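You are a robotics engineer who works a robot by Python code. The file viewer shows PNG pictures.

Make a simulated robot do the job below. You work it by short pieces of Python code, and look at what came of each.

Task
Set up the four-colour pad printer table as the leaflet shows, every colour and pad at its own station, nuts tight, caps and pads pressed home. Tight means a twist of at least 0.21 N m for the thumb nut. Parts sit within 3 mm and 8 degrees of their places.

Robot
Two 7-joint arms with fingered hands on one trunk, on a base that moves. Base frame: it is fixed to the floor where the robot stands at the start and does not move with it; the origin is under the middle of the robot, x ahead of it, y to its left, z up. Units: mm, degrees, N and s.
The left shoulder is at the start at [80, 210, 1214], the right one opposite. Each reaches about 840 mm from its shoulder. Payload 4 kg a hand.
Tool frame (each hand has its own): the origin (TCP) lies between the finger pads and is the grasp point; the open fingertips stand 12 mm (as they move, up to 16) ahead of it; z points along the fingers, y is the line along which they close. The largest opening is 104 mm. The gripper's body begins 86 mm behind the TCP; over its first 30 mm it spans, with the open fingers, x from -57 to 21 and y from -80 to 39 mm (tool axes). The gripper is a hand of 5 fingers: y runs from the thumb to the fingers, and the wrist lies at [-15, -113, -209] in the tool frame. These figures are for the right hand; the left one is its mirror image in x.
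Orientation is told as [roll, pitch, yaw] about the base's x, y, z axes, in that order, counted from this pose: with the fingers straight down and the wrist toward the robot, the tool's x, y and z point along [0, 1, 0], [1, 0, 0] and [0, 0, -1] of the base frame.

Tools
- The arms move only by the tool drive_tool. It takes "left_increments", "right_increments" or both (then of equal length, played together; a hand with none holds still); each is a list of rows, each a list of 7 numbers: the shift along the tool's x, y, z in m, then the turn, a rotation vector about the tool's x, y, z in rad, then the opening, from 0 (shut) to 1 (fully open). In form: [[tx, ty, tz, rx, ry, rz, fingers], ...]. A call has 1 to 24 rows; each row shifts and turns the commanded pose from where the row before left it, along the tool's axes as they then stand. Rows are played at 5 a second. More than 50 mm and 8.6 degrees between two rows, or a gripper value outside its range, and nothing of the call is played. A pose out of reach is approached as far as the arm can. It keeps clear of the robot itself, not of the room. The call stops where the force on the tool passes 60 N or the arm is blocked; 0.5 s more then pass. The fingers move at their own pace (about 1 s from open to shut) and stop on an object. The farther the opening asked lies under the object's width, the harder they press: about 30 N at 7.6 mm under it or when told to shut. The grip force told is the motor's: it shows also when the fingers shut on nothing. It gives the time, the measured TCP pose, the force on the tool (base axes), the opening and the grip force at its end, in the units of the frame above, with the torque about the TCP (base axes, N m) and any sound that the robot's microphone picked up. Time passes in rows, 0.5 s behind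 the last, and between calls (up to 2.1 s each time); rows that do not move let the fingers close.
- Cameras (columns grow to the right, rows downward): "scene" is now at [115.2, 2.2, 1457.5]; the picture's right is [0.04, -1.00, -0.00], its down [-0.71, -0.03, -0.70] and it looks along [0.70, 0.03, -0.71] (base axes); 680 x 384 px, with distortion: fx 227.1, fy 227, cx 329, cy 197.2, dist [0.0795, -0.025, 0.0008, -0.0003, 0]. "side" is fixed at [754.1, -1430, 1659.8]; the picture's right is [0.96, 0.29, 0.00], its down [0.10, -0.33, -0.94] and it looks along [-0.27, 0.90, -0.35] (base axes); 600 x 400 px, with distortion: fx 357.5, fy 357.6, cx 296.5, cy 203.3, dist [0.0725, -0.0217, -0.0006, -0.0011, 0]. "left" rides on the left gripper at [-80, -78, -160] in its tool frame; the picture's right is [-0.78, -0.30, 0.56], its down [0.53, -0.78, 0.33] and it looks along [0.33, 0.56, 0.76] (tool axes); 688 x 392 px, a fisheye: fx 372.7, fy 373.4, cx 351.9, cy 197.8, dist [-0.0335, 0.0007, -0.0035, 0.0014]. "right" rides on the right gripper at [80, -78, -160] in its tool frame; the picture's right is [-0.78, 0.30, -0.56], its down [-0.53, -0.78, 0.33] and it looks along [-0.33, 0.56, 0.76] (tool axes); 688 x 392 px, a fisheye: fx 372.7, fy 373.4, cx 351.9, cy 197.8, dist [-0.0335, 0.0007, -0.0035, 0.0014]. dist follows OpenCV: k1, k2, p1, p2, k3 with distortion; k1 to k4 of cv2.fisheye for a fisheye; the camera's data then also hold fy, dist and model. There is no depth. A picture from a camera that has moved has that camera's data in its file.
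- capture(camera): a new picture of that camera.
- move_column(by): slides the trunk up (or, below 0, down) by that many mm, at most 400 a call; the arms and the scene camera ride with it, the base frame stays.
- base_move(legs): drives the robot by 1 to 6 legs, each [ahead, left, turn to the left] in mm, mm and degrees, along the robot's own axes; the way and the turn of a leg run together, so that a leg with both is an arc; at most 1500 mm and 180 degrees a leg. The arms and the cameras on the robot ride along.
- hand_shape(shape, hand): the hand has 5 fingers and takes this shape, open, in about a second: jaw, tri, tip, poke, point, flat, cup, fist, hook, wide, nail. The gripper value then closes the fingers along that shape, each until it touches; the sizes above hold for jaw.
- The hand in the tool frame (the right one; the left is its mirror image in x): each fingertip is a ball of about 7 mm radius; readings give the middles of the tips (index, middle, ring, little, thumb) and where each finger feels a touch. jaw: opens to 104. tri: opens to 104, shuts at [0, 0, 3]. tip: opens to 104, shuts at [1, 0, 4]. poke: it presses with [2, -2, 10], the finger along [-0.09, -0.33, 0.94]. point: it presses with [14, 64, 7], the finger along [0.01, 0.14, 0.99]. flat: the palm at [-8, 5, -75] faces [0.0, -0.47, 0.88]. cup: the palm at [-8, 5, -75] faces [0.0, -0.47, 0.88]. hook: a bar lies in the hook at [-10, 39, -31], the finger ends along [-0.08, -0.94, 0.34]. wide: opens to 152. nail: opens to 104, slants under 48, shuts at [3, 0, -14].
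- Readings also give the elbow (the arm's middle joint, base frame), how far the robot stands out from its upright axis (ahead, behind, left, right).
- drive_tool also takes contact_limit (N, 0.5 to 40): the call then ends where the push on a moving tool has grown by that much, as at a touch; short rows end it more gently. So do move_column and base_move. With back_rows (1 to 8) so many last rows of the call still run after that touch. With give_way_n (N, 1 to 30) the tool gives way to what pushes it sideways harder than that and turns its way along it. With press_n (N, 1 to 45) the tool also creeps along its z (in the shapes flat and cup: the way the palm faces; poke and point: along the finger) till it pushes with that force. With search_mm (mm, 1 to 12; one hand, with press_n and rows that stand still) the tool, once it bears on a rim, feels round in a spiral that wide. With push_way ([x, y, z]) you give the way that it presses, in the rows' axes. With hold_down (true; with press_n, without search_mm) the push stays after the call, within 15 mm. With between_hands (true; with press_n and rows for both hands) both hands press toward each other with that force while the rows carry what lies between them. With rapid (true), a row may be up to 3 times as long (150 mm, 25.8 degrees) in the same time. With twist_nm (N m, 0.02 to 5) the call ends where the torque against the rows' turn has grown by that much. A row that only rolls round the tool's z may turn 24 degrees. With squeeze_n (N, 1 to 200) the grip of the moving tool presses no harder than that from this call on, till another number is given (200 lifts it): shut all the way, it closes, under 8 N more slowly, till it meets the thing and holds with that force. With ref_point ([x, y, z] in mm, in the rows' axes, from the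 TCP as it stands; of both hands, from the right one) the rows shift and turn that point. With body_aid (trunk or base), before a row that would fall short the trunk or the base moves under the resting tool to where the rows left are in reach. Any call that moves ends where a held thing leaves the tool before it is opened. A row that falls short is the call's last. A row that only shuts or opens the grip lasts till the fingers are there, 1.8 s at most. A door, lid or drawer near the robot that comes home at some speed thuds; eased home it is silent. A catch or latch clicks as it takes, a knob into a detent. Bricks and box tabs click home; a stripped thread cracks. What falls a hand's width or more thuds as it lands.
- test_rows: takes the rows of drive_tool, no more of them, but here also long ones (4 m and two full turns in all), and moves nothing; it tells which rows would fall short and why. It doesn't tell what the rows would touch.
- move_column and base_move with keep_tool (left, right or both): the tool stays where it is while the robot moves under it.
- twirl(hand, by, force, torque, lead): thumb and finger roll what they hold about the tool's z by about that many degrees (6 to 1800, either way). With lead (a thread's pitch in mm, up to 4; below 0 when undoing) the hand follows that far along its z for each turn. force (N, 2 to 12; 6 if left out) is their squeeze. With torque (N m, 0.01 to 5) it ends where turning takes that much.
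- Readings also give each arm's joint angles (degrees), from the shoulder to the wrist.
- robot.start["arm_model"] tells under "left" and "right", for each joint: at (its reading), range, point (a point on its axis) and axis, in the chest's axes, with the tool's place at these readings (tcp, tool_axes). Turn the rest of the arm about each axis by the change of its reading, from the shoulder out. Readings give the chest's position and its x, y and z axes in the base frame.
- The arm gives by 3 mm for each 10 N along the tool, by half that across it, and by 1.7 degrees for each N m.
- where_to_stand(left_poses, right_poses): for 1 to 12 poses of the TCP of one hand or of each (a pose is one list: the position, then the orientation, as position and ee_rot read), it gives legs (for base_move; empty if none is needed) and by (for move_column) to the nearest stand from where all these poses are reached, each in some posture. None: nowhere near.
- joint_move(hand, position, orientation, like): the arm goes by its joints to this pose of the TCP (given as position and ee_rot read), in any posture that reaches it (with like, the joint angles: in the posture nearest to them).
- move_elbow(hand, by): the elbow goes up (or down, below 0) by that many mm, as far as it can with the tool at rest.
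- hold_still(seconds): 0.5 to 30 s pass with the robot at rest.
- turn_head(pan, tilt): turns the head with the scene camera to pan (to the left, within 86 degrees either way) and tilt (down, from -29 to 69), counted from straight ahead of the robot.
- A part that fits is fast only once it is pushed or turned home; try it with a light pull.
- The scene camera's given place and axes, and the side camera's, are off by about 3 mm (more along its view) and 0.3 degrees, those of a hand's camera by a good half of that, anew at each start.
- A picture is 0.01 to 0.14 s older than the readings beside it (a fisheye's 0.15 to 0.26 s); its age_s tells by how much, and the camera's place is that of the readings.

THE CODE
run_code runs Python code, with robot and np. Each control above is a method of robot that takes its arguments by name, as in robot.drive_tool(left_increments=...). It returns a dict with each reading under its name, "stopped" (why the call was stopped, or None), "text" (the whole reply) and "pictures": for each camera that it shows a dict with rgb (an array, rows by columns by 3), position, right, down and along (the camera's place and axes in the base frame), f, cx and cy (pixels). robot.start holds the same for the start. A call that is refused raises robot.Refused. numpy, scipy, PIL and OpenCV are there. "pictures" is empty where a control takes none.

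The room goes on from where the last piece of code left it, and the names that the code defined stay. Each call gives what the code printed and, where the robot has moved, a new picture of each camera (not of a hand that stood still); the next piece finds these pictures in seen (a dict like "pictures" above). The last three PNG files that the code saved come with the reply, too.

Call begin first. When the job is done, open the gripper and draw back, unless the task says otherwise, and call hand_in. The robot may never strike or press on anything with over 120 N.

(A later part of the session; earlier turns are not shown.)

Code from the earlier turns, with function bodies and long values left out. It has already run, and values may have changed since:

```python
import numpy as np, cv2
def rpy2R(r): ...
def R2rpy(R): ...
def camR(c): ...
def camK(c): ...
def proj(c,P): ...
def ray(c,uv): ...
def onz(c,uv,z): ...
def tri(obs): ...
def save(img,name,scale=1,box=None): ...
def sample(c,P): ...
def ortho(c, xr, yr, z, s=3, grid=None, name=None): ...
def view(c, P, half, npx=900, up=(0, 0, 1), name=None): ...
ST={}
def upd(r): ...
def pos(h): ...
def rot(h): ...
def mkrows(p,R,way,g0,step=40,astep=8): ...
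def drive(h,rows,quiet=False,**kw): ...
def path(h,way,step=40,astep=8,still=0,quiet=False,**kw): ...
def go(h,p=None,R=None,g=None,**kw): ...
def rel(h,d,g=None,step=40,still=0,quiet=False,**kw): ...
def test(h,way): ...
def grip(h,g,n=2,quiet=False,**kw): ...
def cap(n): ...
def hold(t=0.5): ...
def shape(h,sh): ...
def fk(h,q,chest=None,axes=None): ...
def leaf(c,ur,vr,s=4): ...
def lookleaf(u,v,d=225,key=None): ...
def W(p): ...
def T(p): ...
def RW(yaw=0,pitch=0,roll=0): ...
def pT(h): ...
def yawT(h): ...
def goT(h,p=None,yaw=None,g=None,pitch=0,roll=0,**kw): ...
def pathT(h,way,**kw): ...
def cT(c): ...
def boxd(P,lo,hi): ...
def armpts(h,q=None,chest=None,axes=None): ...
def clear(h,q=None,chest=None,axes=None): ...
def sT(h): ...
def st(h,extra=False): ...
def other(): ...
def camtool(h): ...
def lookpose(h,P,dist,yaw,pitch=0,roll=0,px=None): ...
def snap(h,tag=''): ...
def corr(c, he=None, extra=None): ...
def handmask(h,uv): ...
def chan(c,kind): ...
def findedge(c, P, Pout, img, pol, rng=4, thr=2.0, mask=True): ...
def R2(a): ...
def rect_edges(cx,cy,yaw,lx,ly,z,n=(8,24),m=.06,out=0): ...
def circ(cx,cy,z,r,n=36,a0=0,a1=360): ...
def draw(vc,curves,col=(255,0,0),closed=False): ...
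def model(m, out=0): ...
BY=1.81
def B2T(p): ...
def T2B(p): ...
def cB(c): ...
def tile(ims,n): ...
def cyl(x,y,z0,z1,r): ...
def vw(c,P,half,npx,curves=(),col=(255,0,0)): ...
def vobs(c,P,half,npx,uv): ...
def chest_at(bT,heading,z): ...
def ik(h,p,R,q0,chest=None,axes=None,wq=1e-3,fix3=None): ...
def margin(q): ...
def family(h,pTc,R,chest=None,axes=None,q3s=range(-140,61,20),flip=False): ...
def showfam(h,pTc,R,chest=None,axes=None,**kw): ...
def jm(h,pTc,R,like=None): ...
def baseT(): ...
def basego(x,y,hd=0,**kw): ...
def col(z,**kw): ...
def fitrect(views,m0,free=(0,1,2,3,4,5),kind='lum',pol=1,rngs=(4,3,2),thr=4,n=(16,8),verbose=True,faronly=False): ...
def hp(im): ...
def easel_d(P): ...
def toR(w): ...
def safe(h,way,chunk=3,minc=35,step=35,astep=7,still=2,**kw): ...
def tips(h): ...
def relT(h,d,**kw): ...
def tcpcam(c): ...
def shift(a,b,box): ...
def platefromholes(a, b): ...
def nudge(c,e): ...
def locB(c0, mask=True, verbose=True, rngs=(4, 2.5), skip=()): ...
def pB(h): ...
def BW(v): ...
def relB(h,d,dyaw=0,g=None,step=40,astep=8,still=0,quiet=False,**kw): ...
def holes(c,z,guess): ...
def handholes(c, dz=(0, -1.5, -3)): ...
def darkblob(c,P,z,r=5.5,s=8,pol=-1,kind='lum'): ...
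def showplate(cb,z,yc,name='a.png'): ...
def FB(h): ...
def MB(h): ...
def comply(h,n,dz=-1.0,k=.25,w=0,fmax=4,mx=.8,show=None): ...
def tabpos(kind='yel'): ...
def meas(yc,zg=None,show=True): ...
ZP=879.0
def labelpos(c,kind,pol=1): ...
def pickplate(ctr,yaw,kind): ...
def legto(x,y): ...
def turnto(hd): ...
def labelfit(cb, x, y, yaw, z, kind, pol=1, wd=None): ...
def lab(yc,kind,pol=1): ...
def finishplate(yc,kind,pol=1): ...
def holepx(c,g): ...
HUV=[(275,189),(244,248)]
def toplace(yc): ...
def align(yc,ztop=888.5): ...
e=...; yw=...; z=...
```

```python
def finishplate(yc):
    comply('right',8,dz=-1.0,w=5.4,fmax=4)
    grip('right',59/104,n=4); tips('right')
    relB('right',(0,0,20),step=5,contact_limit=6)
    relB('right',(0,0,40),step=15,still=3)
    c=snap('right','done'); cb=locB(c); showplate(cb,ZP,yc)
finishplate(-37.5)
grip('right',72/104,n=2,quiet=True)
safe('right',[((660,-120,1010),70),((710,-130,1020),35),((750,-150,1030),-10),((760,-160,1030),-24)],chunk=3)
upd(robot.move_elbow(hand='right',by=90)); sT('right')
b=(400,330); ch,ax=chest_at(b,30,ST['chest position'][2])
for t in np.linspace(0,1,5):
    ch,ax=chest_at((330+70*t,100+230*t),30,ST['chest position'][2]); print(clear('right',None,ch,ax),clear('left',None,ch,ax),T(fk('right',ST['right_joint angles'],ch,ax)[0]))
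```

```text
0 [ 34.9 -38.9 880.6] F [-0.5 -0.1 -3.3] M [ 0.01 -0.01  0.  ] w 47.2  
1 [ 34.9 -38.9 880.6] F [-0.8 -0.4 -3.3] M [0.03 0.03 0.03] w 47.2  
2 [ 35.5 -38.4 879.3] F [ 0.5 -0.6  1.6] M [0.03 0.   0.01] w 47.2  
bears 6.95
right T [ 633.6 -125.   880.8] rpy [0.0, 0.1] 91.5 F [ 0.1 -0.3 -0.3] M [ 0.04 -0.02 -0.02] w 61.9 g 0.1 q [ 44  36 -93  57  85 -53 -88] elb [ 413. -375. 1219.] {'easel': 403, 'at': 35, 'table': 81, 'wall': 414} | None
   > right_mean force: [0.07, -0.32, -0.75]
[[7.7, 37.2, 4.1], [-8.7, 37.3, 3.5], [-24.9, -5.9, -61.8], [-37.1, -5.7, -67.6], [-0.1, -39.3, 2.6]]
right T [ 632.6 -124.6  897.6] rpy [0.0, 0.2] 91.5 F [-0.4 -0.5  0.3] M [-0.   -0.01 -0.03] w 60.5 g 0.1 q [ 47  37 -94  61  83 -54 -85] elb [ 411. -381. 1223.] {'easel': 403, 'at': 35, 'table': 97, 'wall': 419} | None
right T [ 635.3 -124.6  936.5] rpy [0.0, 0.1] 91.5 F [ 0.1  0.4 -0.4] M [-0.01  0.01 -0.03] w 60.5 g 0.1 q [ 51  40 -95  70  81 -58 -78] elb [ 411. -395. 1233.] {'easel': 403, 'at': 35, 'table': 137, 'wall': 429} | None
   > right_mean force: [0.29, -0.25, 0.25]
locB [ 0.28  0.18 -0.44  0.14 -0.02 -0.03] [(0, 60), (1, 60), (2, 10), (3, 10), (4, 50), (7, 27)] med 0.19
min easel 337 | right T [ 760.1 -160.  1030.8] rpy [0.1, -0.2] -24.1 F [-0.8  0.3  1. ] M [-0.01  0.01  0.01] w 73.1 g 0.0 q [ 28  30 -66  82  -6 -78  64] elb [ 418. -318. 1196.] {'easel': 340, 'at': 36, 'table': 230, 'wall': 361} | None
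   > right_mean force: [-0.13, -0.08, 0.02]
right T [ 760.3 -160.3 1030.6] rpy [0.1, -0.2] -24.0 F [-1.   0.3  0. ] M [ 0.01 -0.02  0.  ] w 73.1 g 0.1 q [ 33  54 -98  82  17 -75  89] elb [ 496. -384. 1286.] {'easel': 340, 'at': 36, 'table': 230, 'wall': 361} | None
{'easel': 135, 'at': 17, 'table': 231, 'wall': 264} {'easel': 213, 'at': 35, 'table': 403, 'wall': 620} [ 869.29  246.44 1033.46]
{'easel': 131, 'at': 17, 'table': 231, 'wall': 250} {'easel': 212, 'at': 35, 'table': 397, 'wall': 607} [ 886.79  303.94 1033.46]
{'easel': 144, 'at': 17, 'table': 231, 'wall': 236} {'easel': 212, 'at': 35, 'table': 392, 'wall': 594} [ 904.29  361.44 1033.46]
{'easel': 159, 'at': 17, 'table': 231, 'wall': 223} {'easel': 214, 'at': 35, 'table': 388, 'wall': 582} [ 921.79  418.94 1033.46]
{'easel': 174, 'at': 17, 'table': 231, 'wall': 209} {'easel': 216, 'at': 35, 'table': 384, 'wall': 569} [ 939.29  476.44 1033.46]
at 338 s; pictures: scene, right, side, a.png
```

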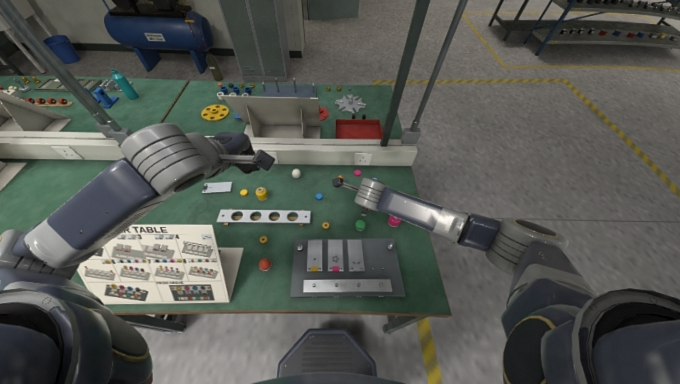

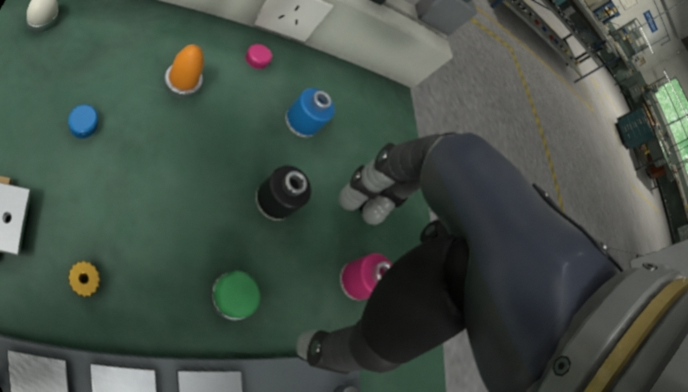

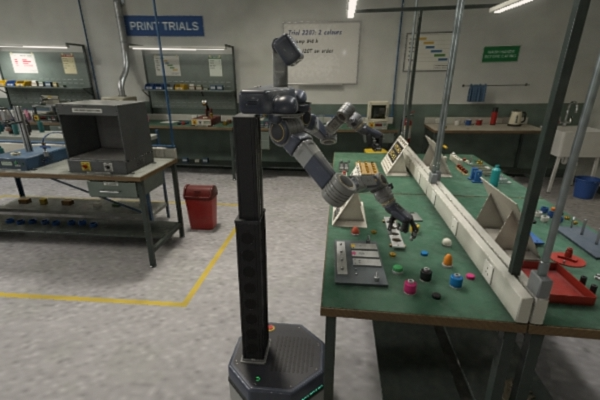

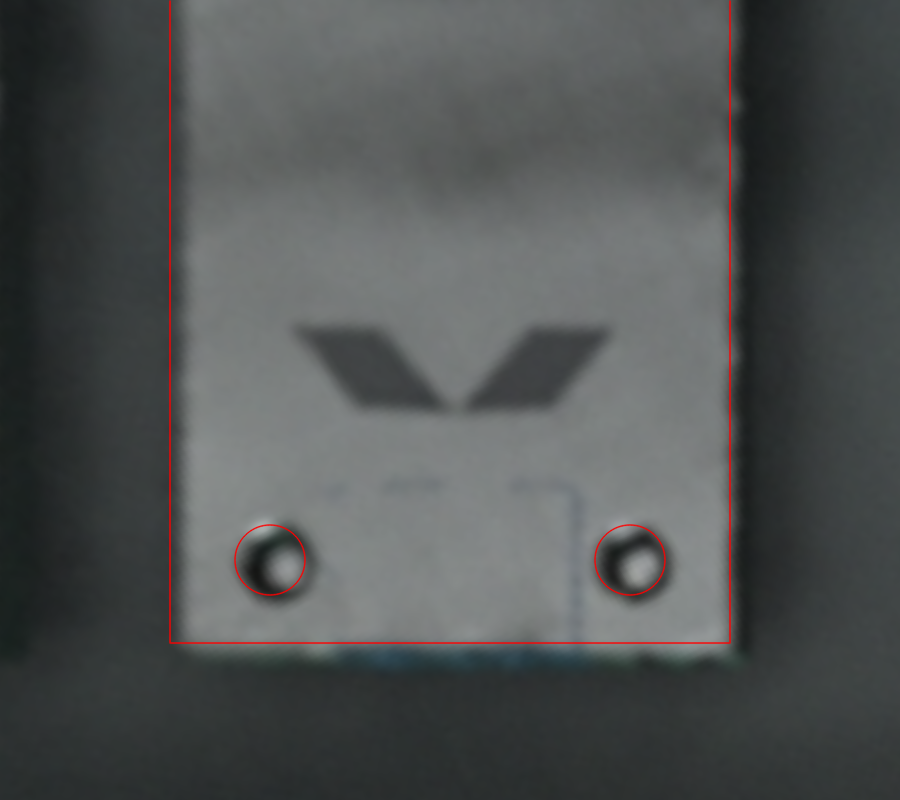

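```python
legto(300,80); turnto(30); legto(400,330); sT('right'); sT('left')
safe('right',[((949,486,960),6),((950,486,895),6)],still=4)
c=corr(snap('right','K'))
ha=darkblob(c,(927,535.5),860); hb=darkblob(c,(963,539),860); ctr,ang,sp=platefromholes(ha,hb); print(ha,hb,ctr,ang,sp)
ortho(c,(900,1000),(410,570),860,s=6,grid=10,name='a.png');
```

```text
[299.79  77.93   0.9 ] None
[299.17  73.26  30.5 ] None
[401.36 330.32  30.5 ] None
right T [ 938.9  486.2 1030.2] rpy [0.0, -0.1] 5.4 F [-0.2  0.7  0.4] M [ 0.03 -0.04  0.02] w 73.3 g 0.0 q [ 33  54 -98  82  17 -75  89] elb [ 818.  163. 1286.] {'easel': 172, 'at': 17, 'table': 230, 'wall': 210} | None
left T [ 701.8  718.5 1296.2] rpy [0.0, -10.2] 30.5 F [ 0.4 -1.1 -0.3] M [ 0.03  0.   -0.01] w 0.0 g 0.0 q [ 55  68 -71 128  40 -94  55] elb [ 366.  830. 1338.] {'easel': 213, 'at': 35, 'table': 384, 'wall': 570} | None
min easel 135 | right T [950.9 486.  894.2] rpy [0.0, -0.1] 5.9 F [ 0.5 -0.5 -0.7] M [ 0.    0.01 -0.02] w 73.3 g 0.2 q [  23   44 -100   54    9  -54   95] elb [ 785.  198. 1250.] {'easel': 135, 'at': 12, 'table': 95, 'wall': 136} | None
   > right_mean force: [0.1, 0.04, -0.32]
[927.59 534.92] [963.43 538.88] [951.16 485.71] 96.30075429284588 36.05917966775389
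at 347 s; pictures: scene, right, left, side, a.png
```

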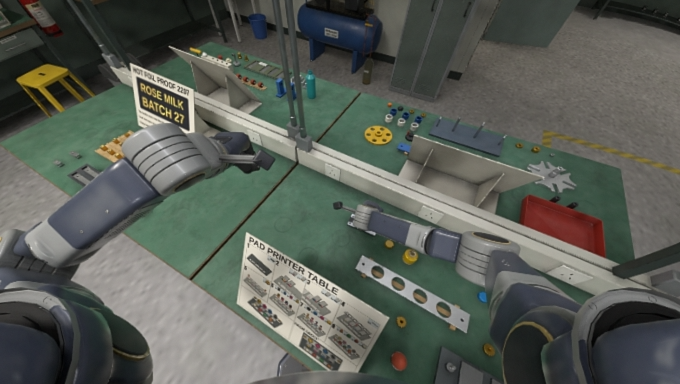

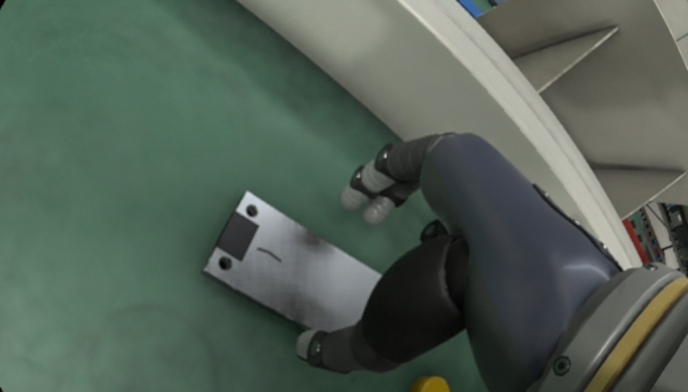

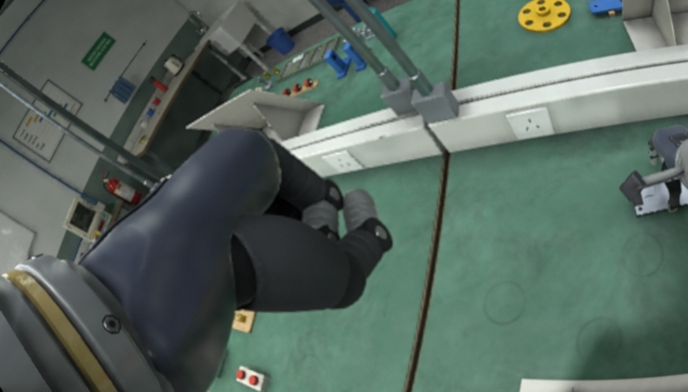

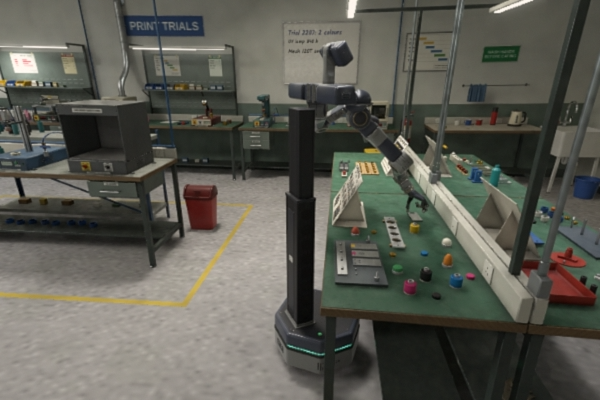

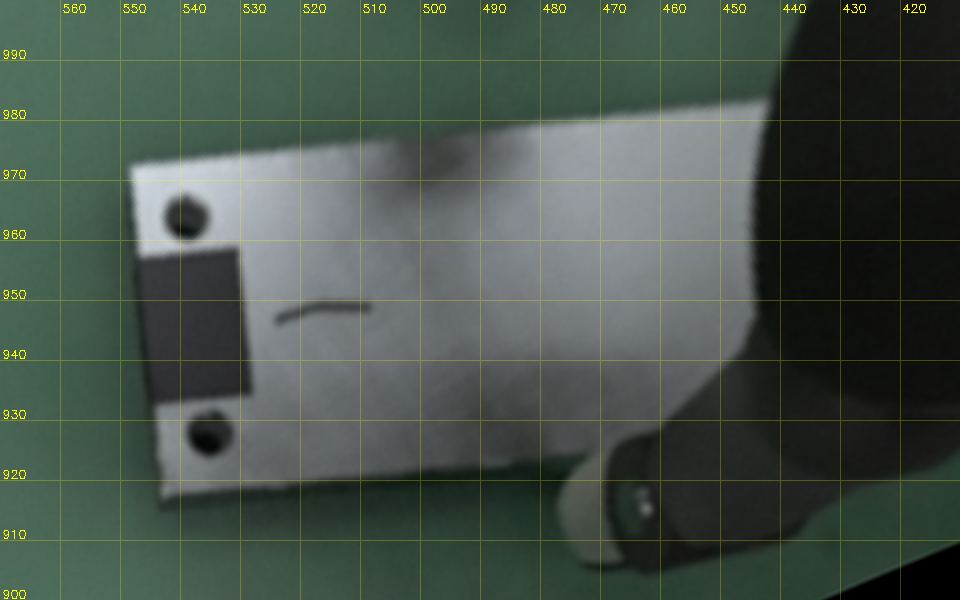

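```python
goT('right',(951,485.5,872),6,g=65/104,step=8,still=3,contact_limit=5)
relT('right',(0,0,-14),step=1.5,contact_limit=2)
assert 858<pT('right')[2]<866
drive('right',[[0,0,-.0003,0,0,0,65/104]]+[[0,0,0,0,0,0,65/104]]*3)
drive('right',[[0,0,0,0,0,0,40/104]]*6,squeeze_n=18)
assert ST['right_grip_force']>15
c0=snap('right','g')
relT('right',(0,0,18),step=3,still=5)
c1=snap('right','l'); hold(2); c2=snap('right','l'); sT('right')
HUV=[(273,189),(242,248)]
for c in (c0,c1,c2): print(holepx(c,HUV))
save(np.hstack([c['rgb'][150:370,210:420] for c in (c0,c1,c2)]),'a.png',2.2)
```

```text
right T [949.8 485.9 872.6] rpy [0.0, -0.1] 5.9 F [-0.2  0.  -0.3] M [ 0.02 -0.02  0.02] w 64.5 g 0.0 q [ 21  43 -99  49   8 -51  97] elb [ 780.  206. 1242.] {'easel': 127, 'at': 12, 'table': 74, 'wall': 133} | None
   > right_mean force: [-0.03, -0.19, 0.24]
right T [950.9 483.  862.1] rpy [0.0, -0.1] 5.9 F [-0.2  0.6  0.4] M [-0.02  0.    0.02] w 64.7 g 0.0 q [ 19  42 -98  46   7 -48  98] elb [ 777.  212. 1240.] {'easel': 123, 'at': 12, 'table': 62, 'wall': 132} | stopped in row 10 (right hand): the force on the tool changed by as much as was asked; the commanded pose now lies on the row's line, as far along as the tool got
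   > stopped in row 10 (right hand): the force on the tool changed by as much as was asked; the commanded pose now lies on the row's line, as far along as the tool got
right T [950.7 482.9 862.2] rpy [0.0, -0.1] 5.9 F [ 0.2 -0.3 -0.9] M [0.01 0.05 0.01] w 64.7 g 0.0 q [ 19  42 -98  46   7 -48  98] elb [ 777.  212. 1240.] {'easel': 123, 'at': 12, 'table': 62, 'wall': 132} | None
   > right_mean force: [0.24, 0.06, 0.18]
right T [950.6 482.8 862.2] rpy [0.0, 0.0] 5.9 F [-0.8 -0.1 -0.2] M [ 0.    0.   -0.01] w 48.4 g 17.4 q [ 19  42 -98  46   7 -48  98] elb [ 777.  212. 1240.] {'easel': 123, 'at': 12, 'table': 62, 'wall': 133} | None
   > right_mean force: [0.0, -0.5, 0.2]
   > right_touch: [[7.7, 28.1, 4.7], [-8.8, 28.1, 3.5], -, -, [0.4, -28.4, 3.5]]
right T [951.4 484.5 880.1] rpy [0.0, 0.0] 5.9 F [ 0.2  0.7 -4.9] M [-0.01 -0.01  0.03] w 48.0 g 17.5 q [ 22  43 -98  51   7 -52  96] elb [ 781.  202. 1240.] {'easel': 128, 'at': 12, 'table': 80, 'wall': 133} | None
   > right_mean force: [-0.09, 0.23, -5.24]
   > right_touch: [[9.7, 28.0, 4.2], [-8.9, 28.8, 4.9], -, -, [-0.7, -28.0, 2.2]]
right T [951.4 484.6 880.1] rpy [0.0, 0.0] 5.9 F [ 0.4 -1.1 -5. ] M [-0.01  0.01  0.02] w 48.0 g 17.7 q [ 22  43 -98  51   7 -52  96] elb [ 781.  202. 1240.] {'easel': 128, 'at': 12, 'table': 80, 'wall': 133} | None
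   > right_mean force: [-0.1, 0.18, -5.62]
   > right_touch: [[8.1, 28.6, 3.5], [-8.7, 28.3, 3.9], -, -, [-0.4, -28.7, 3.3]]
[[271.3, 188.3], [240.4, 247.6]]
[[271.6, 187.8], [240.5, 247.2]]
[[271.7, 187.8], [240.5, 247.2]]
at 358 s; pictures: scene, right, side, a.png
```

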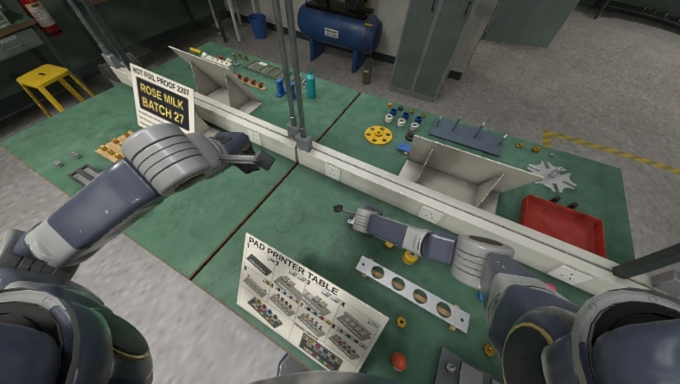

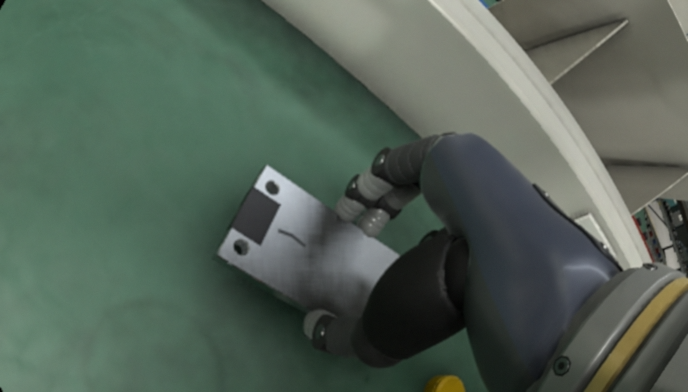

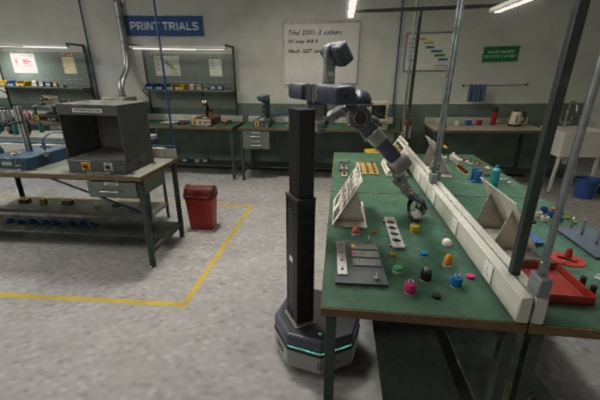

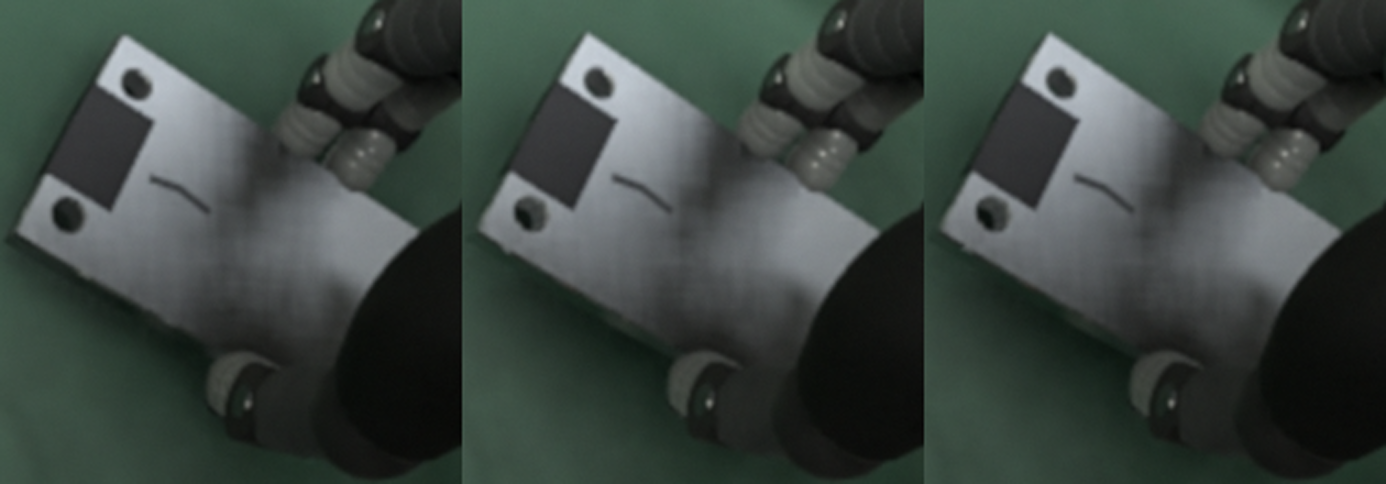

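```python
safe('right',[((950,484,930),None),((935,480,978),6)],step=20)
legto(300,80); turnto(0); legto(215,-40); sT('right')
HUV=holepx(snap('right'),HUV); print(HUV)
toplace(-112.5)
HUV=holepx(snap('right'),HUV); print(HUV)
e,yw,z=meas(-112.5)
relB('right',(-e[0],-e[1]-.9*yw,893-z),-yw,step=8,still=4,contact_limit=3)
e,yw,z=meas(-112.5)
```

```text
min easel 143 | right T [934.1 479.3 978.4] rpy [0.0, -0.1] 6.2 F [ 0.4  0.3 -5.4] M [ 0.02 -0.01 -0.04] w 48.0 g 17.9 q [  34   48 -100   76   11  -69   90] elb [ 802.  159. 1260.] {'easel': 147, 'at': 17, 'table': 178, 'wall': 183} | None
   > right_mean force: [-0.3, -0.03, -5.09]
   > right_touch: [[8.8, 27.7, 4.5], [-9.1, 27.5, 3.6], -, -, [1.8, -27.8, 2.8]]
[298.44  76.64  31.1 ] None
[295.16  82.2   -0.7 ] None
[214.37 -41.96  -0.9 ] None
right T [ 748.9 -194.5  977.4] rpy [0.1, -0.1] -24.8 F [ 0.1  0.2 -5.5] M [ 0.01 -0.01 -0.01] w 47.3 g 18.3 q [  34   48 -100   76   11  -68   90] elb [ 468. -396. 1264.] {'easel': 366, 'at': 36, 'table': 178, 'wall': 352} | None
   > right_touch: [[9.6, 28.1, 3.9], [-8.9, 27.6, 3.4], -, -, [1.3, -27.9, 3.5]]
[[269.8, 188.5], [239.0, 246.9]]
min easel 362 | right T [ 715.1 -170.5  974.7] rpy [0.1, 0.0] 20.1 F [ 0.4  0.3 -4.6] M [0.   0.01 0.03] w 47.3 g 17.5 q [  45   60 -119   84   23  -35   59] elb [ 469. -454. 1316.] {'easel': 390, 'at': 36, 'table': 176, 'wall': 383} | None
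   > right_mean force: [-0.16, 0.21, -5.37]
   > right_touch: [[9.4, 28.4, 4.1], [-9.3, 28.2, 3.6], -, -, [1.0, -28.1, 3.6]]
min easel 427 | right T [ 690.8 -182.   976.6] rpy [0.0, 0.1] 45.1 F [ 0.4 -0.4 -4.9] M [0.01 0.01 0.  ] w 47.9 g 17.9 q [  39   76 -136   82   39   -8   45] elb [ 509. -454. 1403.] {'easel': 451, 'at': 36, 'table': 177, 'wall': 402} | None
   > right_mean force: [-0.24, 0.01, -4.86]
   > right_touch: [[7.7, 28.1, 4.0], [-9.3, 27.6, 2.6], -, -, [0.6, -27.4, 2.7]]
Traceback (most recent call last):
  File "code65", line 5, in <module>
    toplace(-112.5)
    ~~~~~~~^^^^^^^^
  File "code59", line 4, in toplace
    safe('right',[((690,yc-70,975),45)],step=25,astep=5); assert ST['right_joint angles'][5]<-20
                                                                 ^^^^^^^^^^^^^^^^^^^^^^^^^^^^^^^
AssertionError
at 371 s; pictures: scene, right, left, side
```

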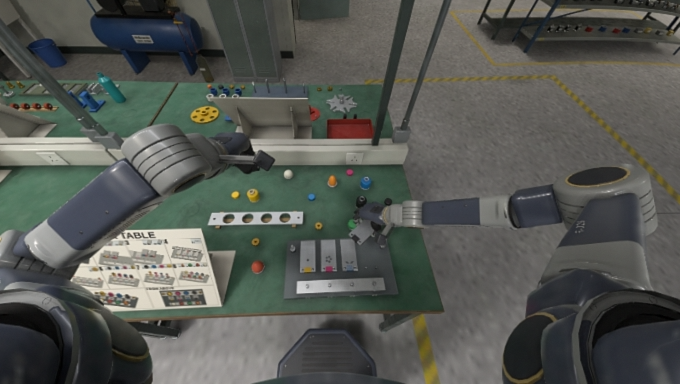

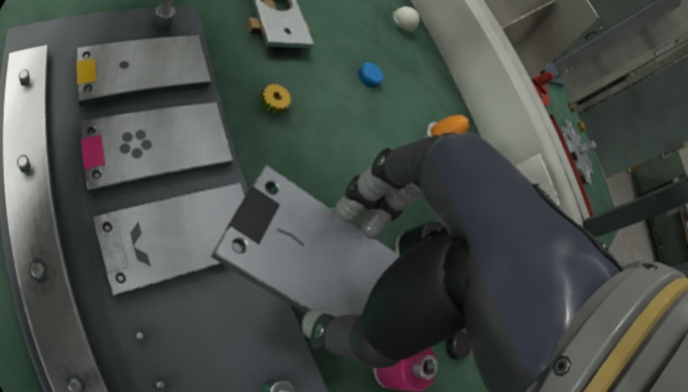

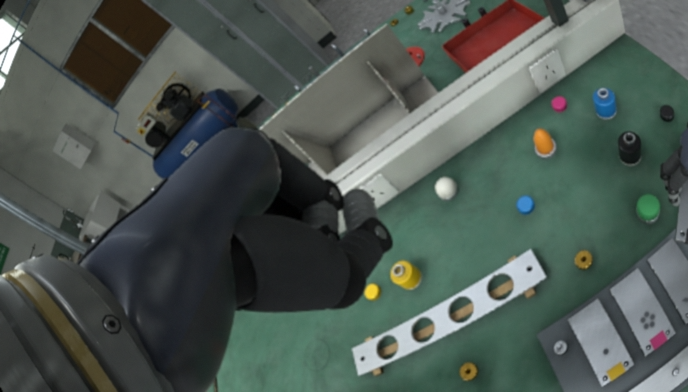

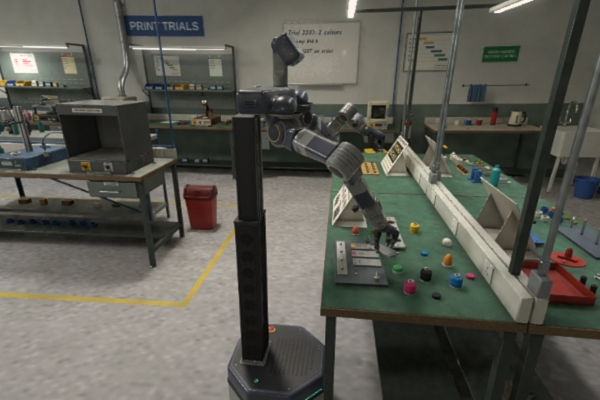

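```python
upd(robot.move_elbow(hand='right',by=-180)); sT('right')
assert ST['right_joint angles'][5]<-25
yc=-112.5
safe('right',[((665,yc-80,965),70)],step=25,astep=5); assert ST['right_joint angles'][5]<-20
safe('right',[(B2T([36,yc,935]),90+BY)],step=25,astep=5,still=4)
HUV=holepx(snap('right'),HUV); print(HUV)
e,yw,z=meas(-112.5)
relB('right',(-e[0],-e[1]-.9*yw,893-z),-yw,step=8,still=4,contact_limit=3)
e,yw,z=meas(-112.5)
```

```text
right T [ 690.7 -182.4  976.5] rpy [0.0, 0.1] 45.1 F [-1.4 -0.4 -5.3] M [-0.02  0.   -0.02] w 47.9 g 18.4 q [ 62  38 -97  82  52 -45 -23] elb [ 365. -426. 1227.] {'easel': 451, 'at': 36, 'table': 176, 'wall': 402} | None
   > right_touch: [[8.1, 27.4, 3.9], [-8.7, 27.7, 3.5], -, -, [0.0, -27.7, 2.6]]
min easel 465 | right T [ 664.4 -194.3  963.7] rpy [-0.1, 0.1] 69.8 F [-0.1  0.3 -5.9] M [-0.02 -0.02 -0.02] w 47.3 g 18.2 q [ 60  43 -98  76  77 -51 -60] elb [ 378. -443. 1244.] {'easel': 470, 'at': 35, 'table': 163, 'wall': 419} | None
   > right_mean force: [-0.38, -0.62, -5.71]
   > right_touch: [[8.2, 27.5, 4.5], [-8.8, 27.4, 2.1], -, -, [-0.4, -27.6, 3.6]]
min easel 473 | right T [ 636.7 -197.   934.9] rpy [0.0, 0.1] 91.9 F [-0.3 -0.4 -4.9] M [0.02 0.02 0.  ] w 47.3 g 18.0 q [ 54  44 -97  66  87 -60 -87] elb [ 395. -434. 1245.] {'easel': 475, 'at': 35, 'table': 135, 'wall': 425} | None
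   > right_mean force: [-0.02, 0.29, -5.71]
   > right_touch: [[8.5, 28.0, 4.3], [-9.1, 28.0, 3.3], -, -, [-0.2, -27.7, 2.6]]
[[270.0, 189.3], [239.2, 248.4]]
holes mid [ -17.78 -110.22] err [-1.78  2.28] yaw -0.20 z 931.9 spacing 36.00 tcp [  34.6  -109.43  934.82]
right T [ 639.4 -200.8  893.9] rpy [0.0, 0.1] 91.9 F [ 0.3  0.2 -4.7] M [ 0.03 -0.01 -0.01] w 47.9 g 18.0 q [ 50  41 -95  56  90 -58 -95] elb [ 400. -413. 1234.] {'easel': 478, 'at': 35, 'table': 95, 'wall': 413} | None
   > right_mean force: [-0.04, 0.23, -5.52]
   > right_touch: [[7.7, 27.8, 4.5], [-9.1, 28.0, 3.0], -, -, [2.0, -27.9, 2.7]]
holes mid [ -15.75 -112.4 ] err [0.25 0.1 ] yaw -0.25 z 889.9 spacing 36.08 tcp [  36.54 -112.37  894.18]
at 380 s; pictures: scene, right, side, a.png
```

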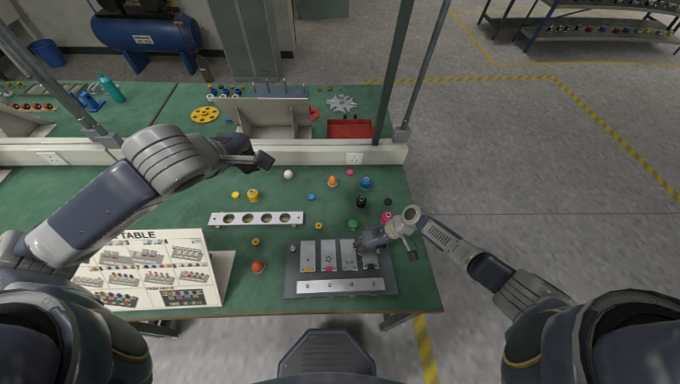

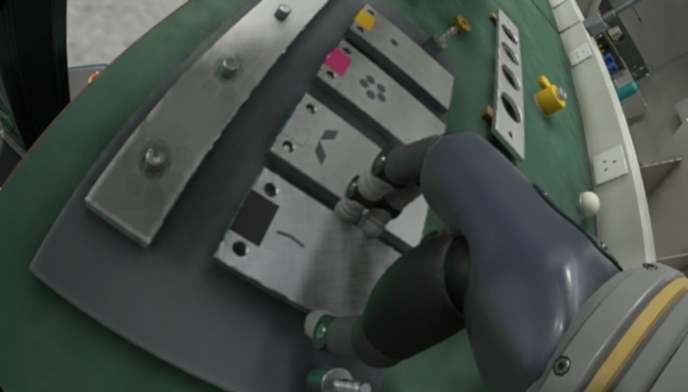

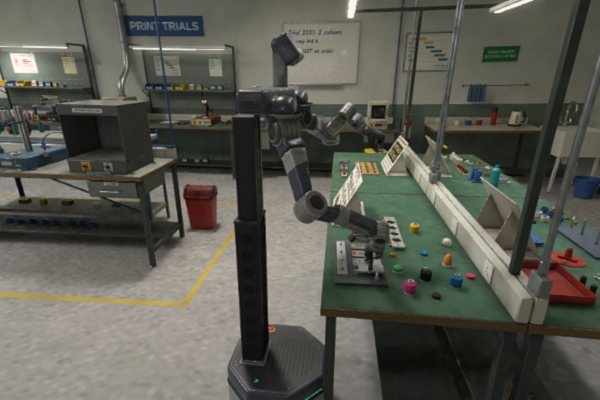

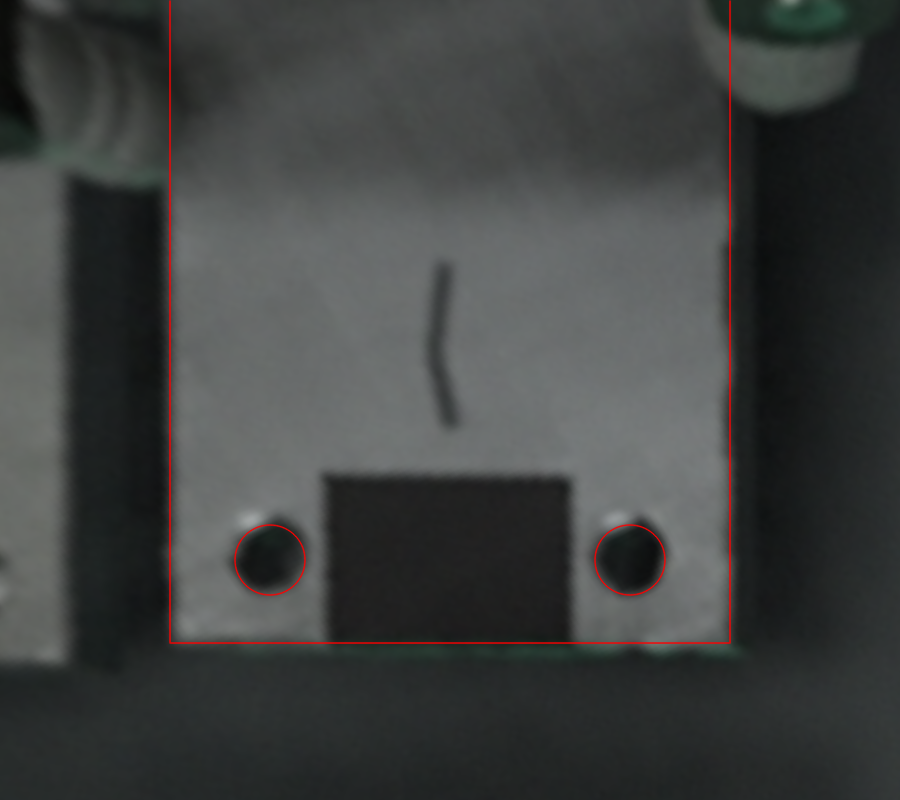

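```python
for i in range(7):
    e=e-[-.1,.35]; F=FB('right')
    if F[2]>-3.5 or z<880.5: break
    d=np.clip(-e*.6,-.8,.8) if z>884.5 else np.clip(.25*F[:2],-.6,.6)
    relB('right',(d[0],d[1],-1.6),still=4,quiet=True); print('F',FB('right'))
    e,yw,z=meas(-112.5)
```

```text
F [-0.17  0.05 -5.36]
holes mid [ -15.47 -110.63] err [0.53 1.87] yaw -1.30 z 889.4 spacing 36.14 tcp [  37.29 -111.38  893.66]
F [ 0.19  0.01 -5.21]
holes mid [ -14.65 -112.67] err [ 1.35 -0.17] yaw -0.00 z 889.0 spacing 36.10 tcp [  37.53 -112.58  893.  ]
F [-0.02 -0.03 -5.24]
holes mid [ -15.9  -112.44] err [0.1  0.06] yaw 0.10 z 886.8 spacing 36.12 tcp [  36.27 -112.45  890.98]
F [ 0.12  0.07 -5.63]
holes mid [ -15.33 -111.94] err [0.67 0.56] yaw -0.41 z 886.3 spacing 36.13 tcp [  37.52 -112.31  889.85]
F [-0.07 -0.47 -5.42]
holes mid [ -16.68 -111.24] err [-0.68  1.26] yaw -0.35 z 885.2 spacing 36.10 tcp [  36.35 -111.46  887.85]
F [-0.09 -0.42 -5.39]
holes mid [ -17.38 -112.36] err [-1.38  0.14] yaw -0.14 z 884.6 spacing 36.11 tcp [  35.54 -112.37  887.39]
F [-0.02 -0.24 -4.97]
holes mid [ -16.34 -112.52] err [-0.34 -0.02] yaw -0.31 z 883.3 spacing 36.09 tcp [  36.62 -112.68  885.43]
at 388 s; pictures: scene, right, side, a.png
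```

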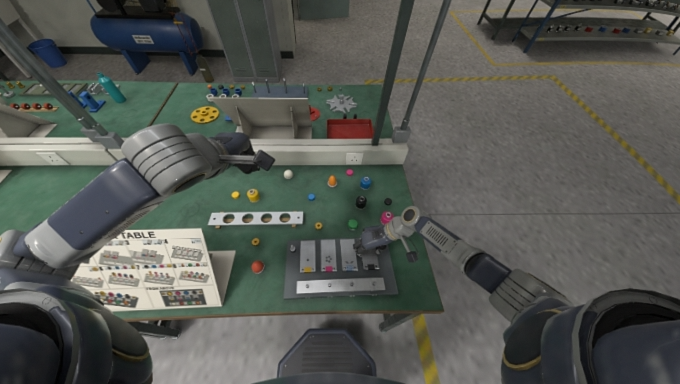

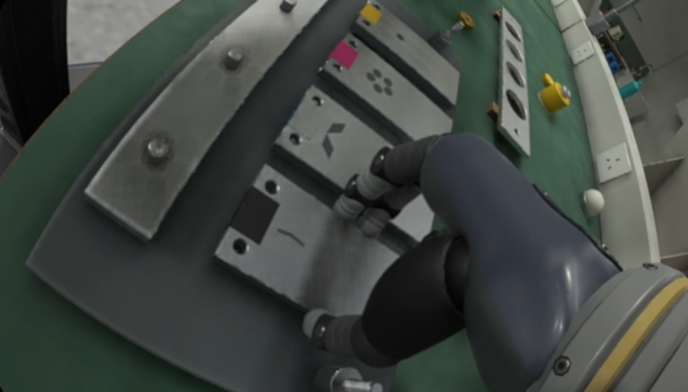

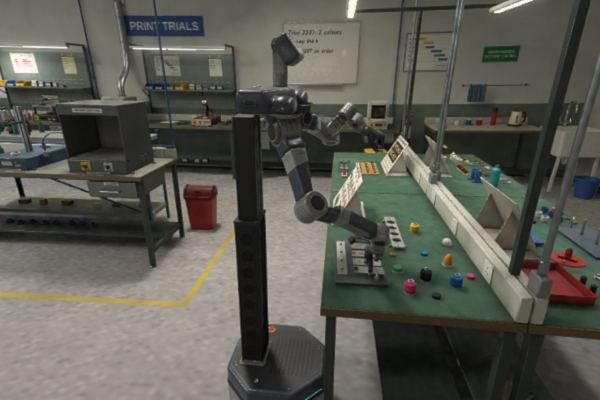

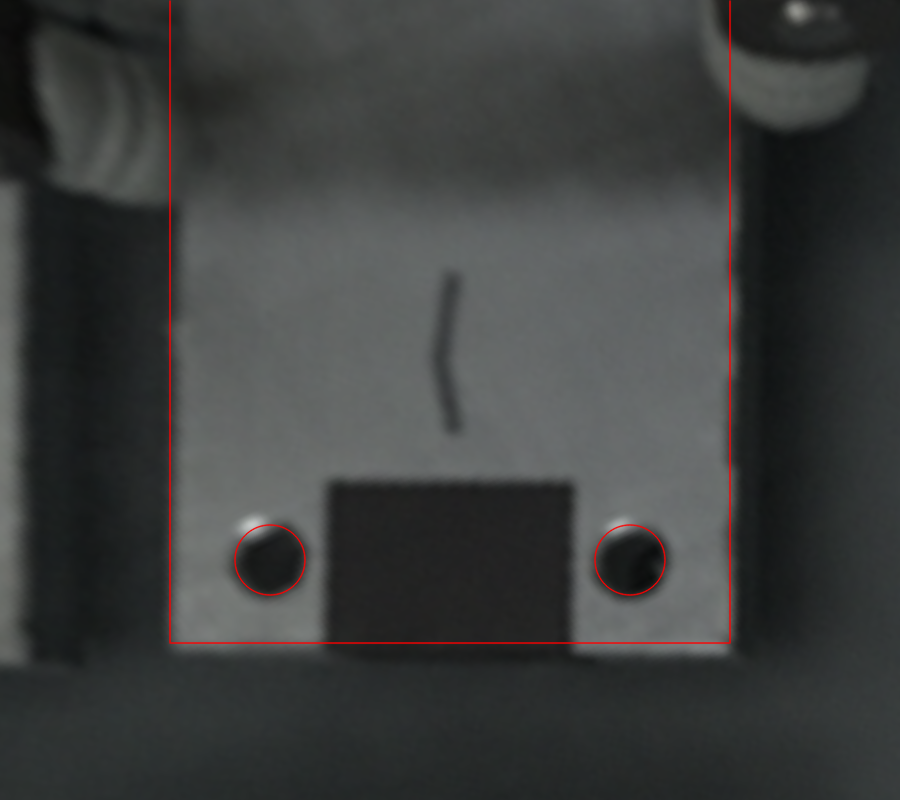

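```python
comply('right',8,dz=-1.0,w=5.4,fmax=4)
e,yw,z=meas(-112.5)
```

```text
0 [  37.8 -113.4  885.4] F [-0.1 -1.2 -5.1] M [-0.01  0.04  0.05] w 47.1  
1 [  36.5 -114.3  883.6] F [-0.1 -0.3 -5.4] M [-0.02 -0.02  0.04] w 47.1  
2 [  36.6 -113.9  882.1] F [-0.1 -0.  -5.5] M [0.   0.01 0.01] w 47.1  
3 [  36.7 -114.6  881.5] F [-0.7 -1.2 -4.9] M [-0.06  0.02  0.06] w 47.0  
4 [  37.7 -114.8  879.8] F [-0.6 -1.1 -4.1] M [0.01 0.01 0.04] w 47.1  
5 [  37.7 -114.8  879.5] F [-0.6 -0.3 -2.1] M [-0.01  0.01  0.02] w 47.3  
6 [  36.3 -114.2  878.8] F [-0.7 -0.7  0.9] M [-0.04  0.03  0.04] w 47.3  
bears 6.34
holes mid [ -16.69 -114.59] err [-0.69 -2.09] yaw -0.32 z 880.2 spacing 36.00 tcp [  36.66 -112.94  879.63]
at 396 s; pictures: scene, right, side, a.png
```

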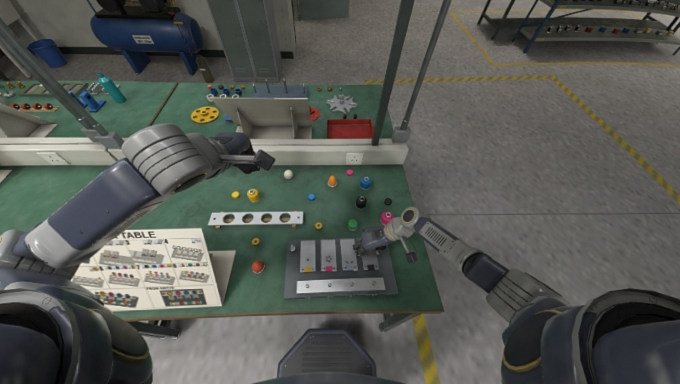

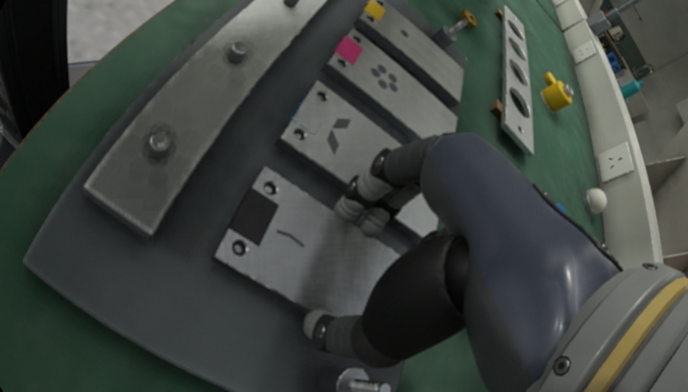

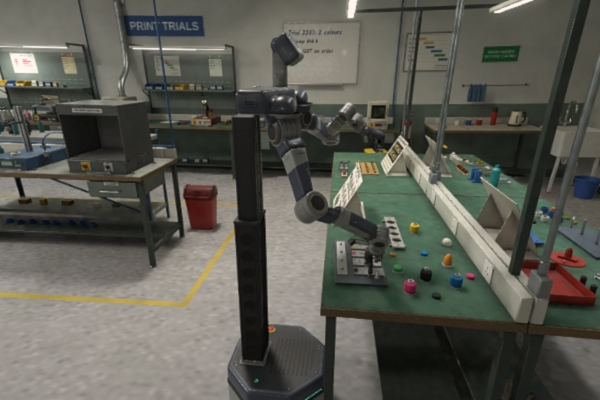

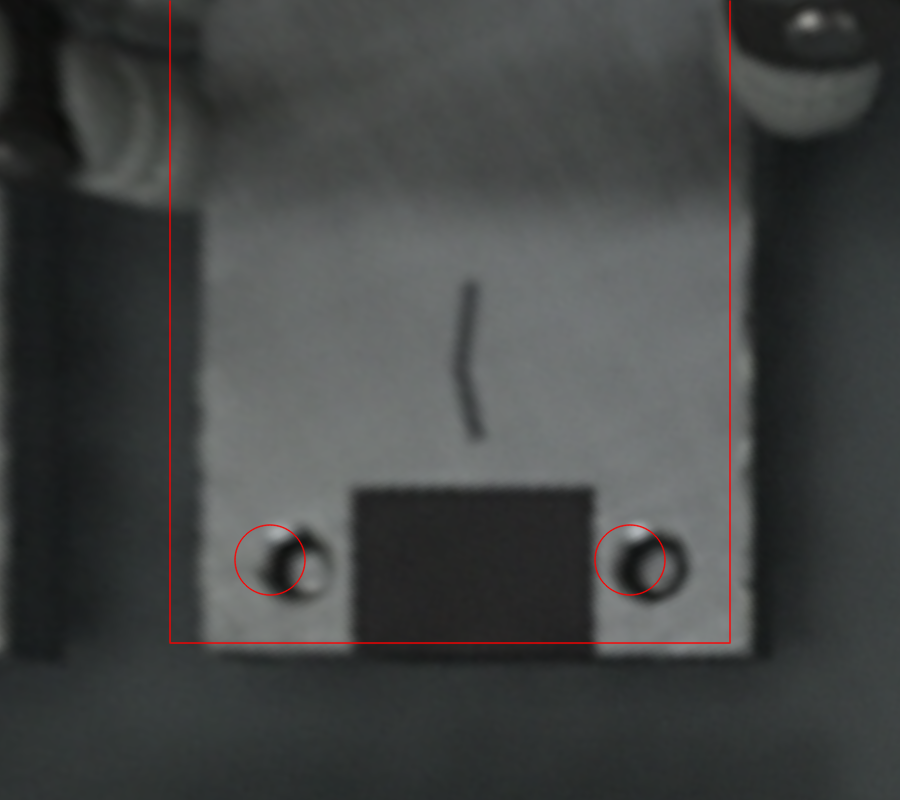

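```python
grip('right',59/104,n=4)
relB('right',(0,0,20),step=5,contact_limit=6)
relB('right',(0,0,40),step=15,still=3)
cb=locB(snap('right','done')); showplate(cb,ZP,-112.5,'b.png'); print(labelfit(cb,-8.3,-112.5,0,ZP,'lum',-1))
safe('right',[((640,-150,1010),65),((600,-120,1010),30),((560,-170,1000),5)],still=4)
cb=locB(snap('right','plates')); ortho(cb,(-110,120),(-210,210),ZP,s=3.2,grid=None,name='a.png');
```

```text
right T [ 638.9 -202.1  880.3] rpy [0.0, 0.1] 91.8 F [ 0.3 -0.5 -0.2] M [ 0.02  0.04 -0.01] w 61.2 g 0.1 q [ 48  39 -93  52  90 -57 -98] elb [ 404. -406. 1230.] {'easel': 479, 'at': 35, 'table': 79, 'wall': 410} | None
   > right_mean force: [-0.15, -0.01, -0.44]
right T [ 637.8 -203.1  896.6] rpy [0.0, 0.1] 91.8 F [0.3 0.  0.4] M [-0.    0.04 -0.01] w 61.2 g 0.1 q [ 50  40 -94  57  89 -58 -95] elb [ 404. -417. 1233.] {'easel': 480, 'at': 35, 'table': 95, 'wall': 413} | None
right T [ 639.7 -201.8  938.6] rpy [0.0, 0.1] 91.8 F [0.2 0.8 0.4] M [ 0.02 -0.04  0.02] w 61.2 g 0.0 q [ 54  44 -96  66  88 -61 -87] elb [ 397. -433. 1245.] {'easel': 479, 'at': 35, 'table': 137, 'wall': 423} | None
   > right_mean force: [0.21, -0.08, 0.63]
locB [-0.98  0.16 -0.72  0.2  -0.1  -0.07] [(0, 51), (1, 60), (2, 10), (4, 40), (5, 10), (7, 20)] med 0.22
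[  -8.52 -114.23    0.02   24.36  879.  ]
min easel 380 | right T [ 557.1 -169.7  999.5] rpy [0.3, -0.1] 5.1 F [-0.4  0.8  0.6] M [ 0.03 -0.01  0.  ] w 61.2 g 0.1 q [  94   36 -144  113  -11  -60   58] elb [ 264. -439. 1227.] {'easel': 393, 'at': 36, 'table': 199, 'wall': 543} | None
   > right_mean force: [0.23, 0.04, 0.33]
locB [ 0.78 -0.14 -0.78  0.14 -0.05  0.05] [(0, 60), (1, 56), (2, 7), (3, 10), (5, 38), (6, 4), (7, 26)] med 0.17
at 406 s; pictures: scene, right, side, b.png, a.png
```

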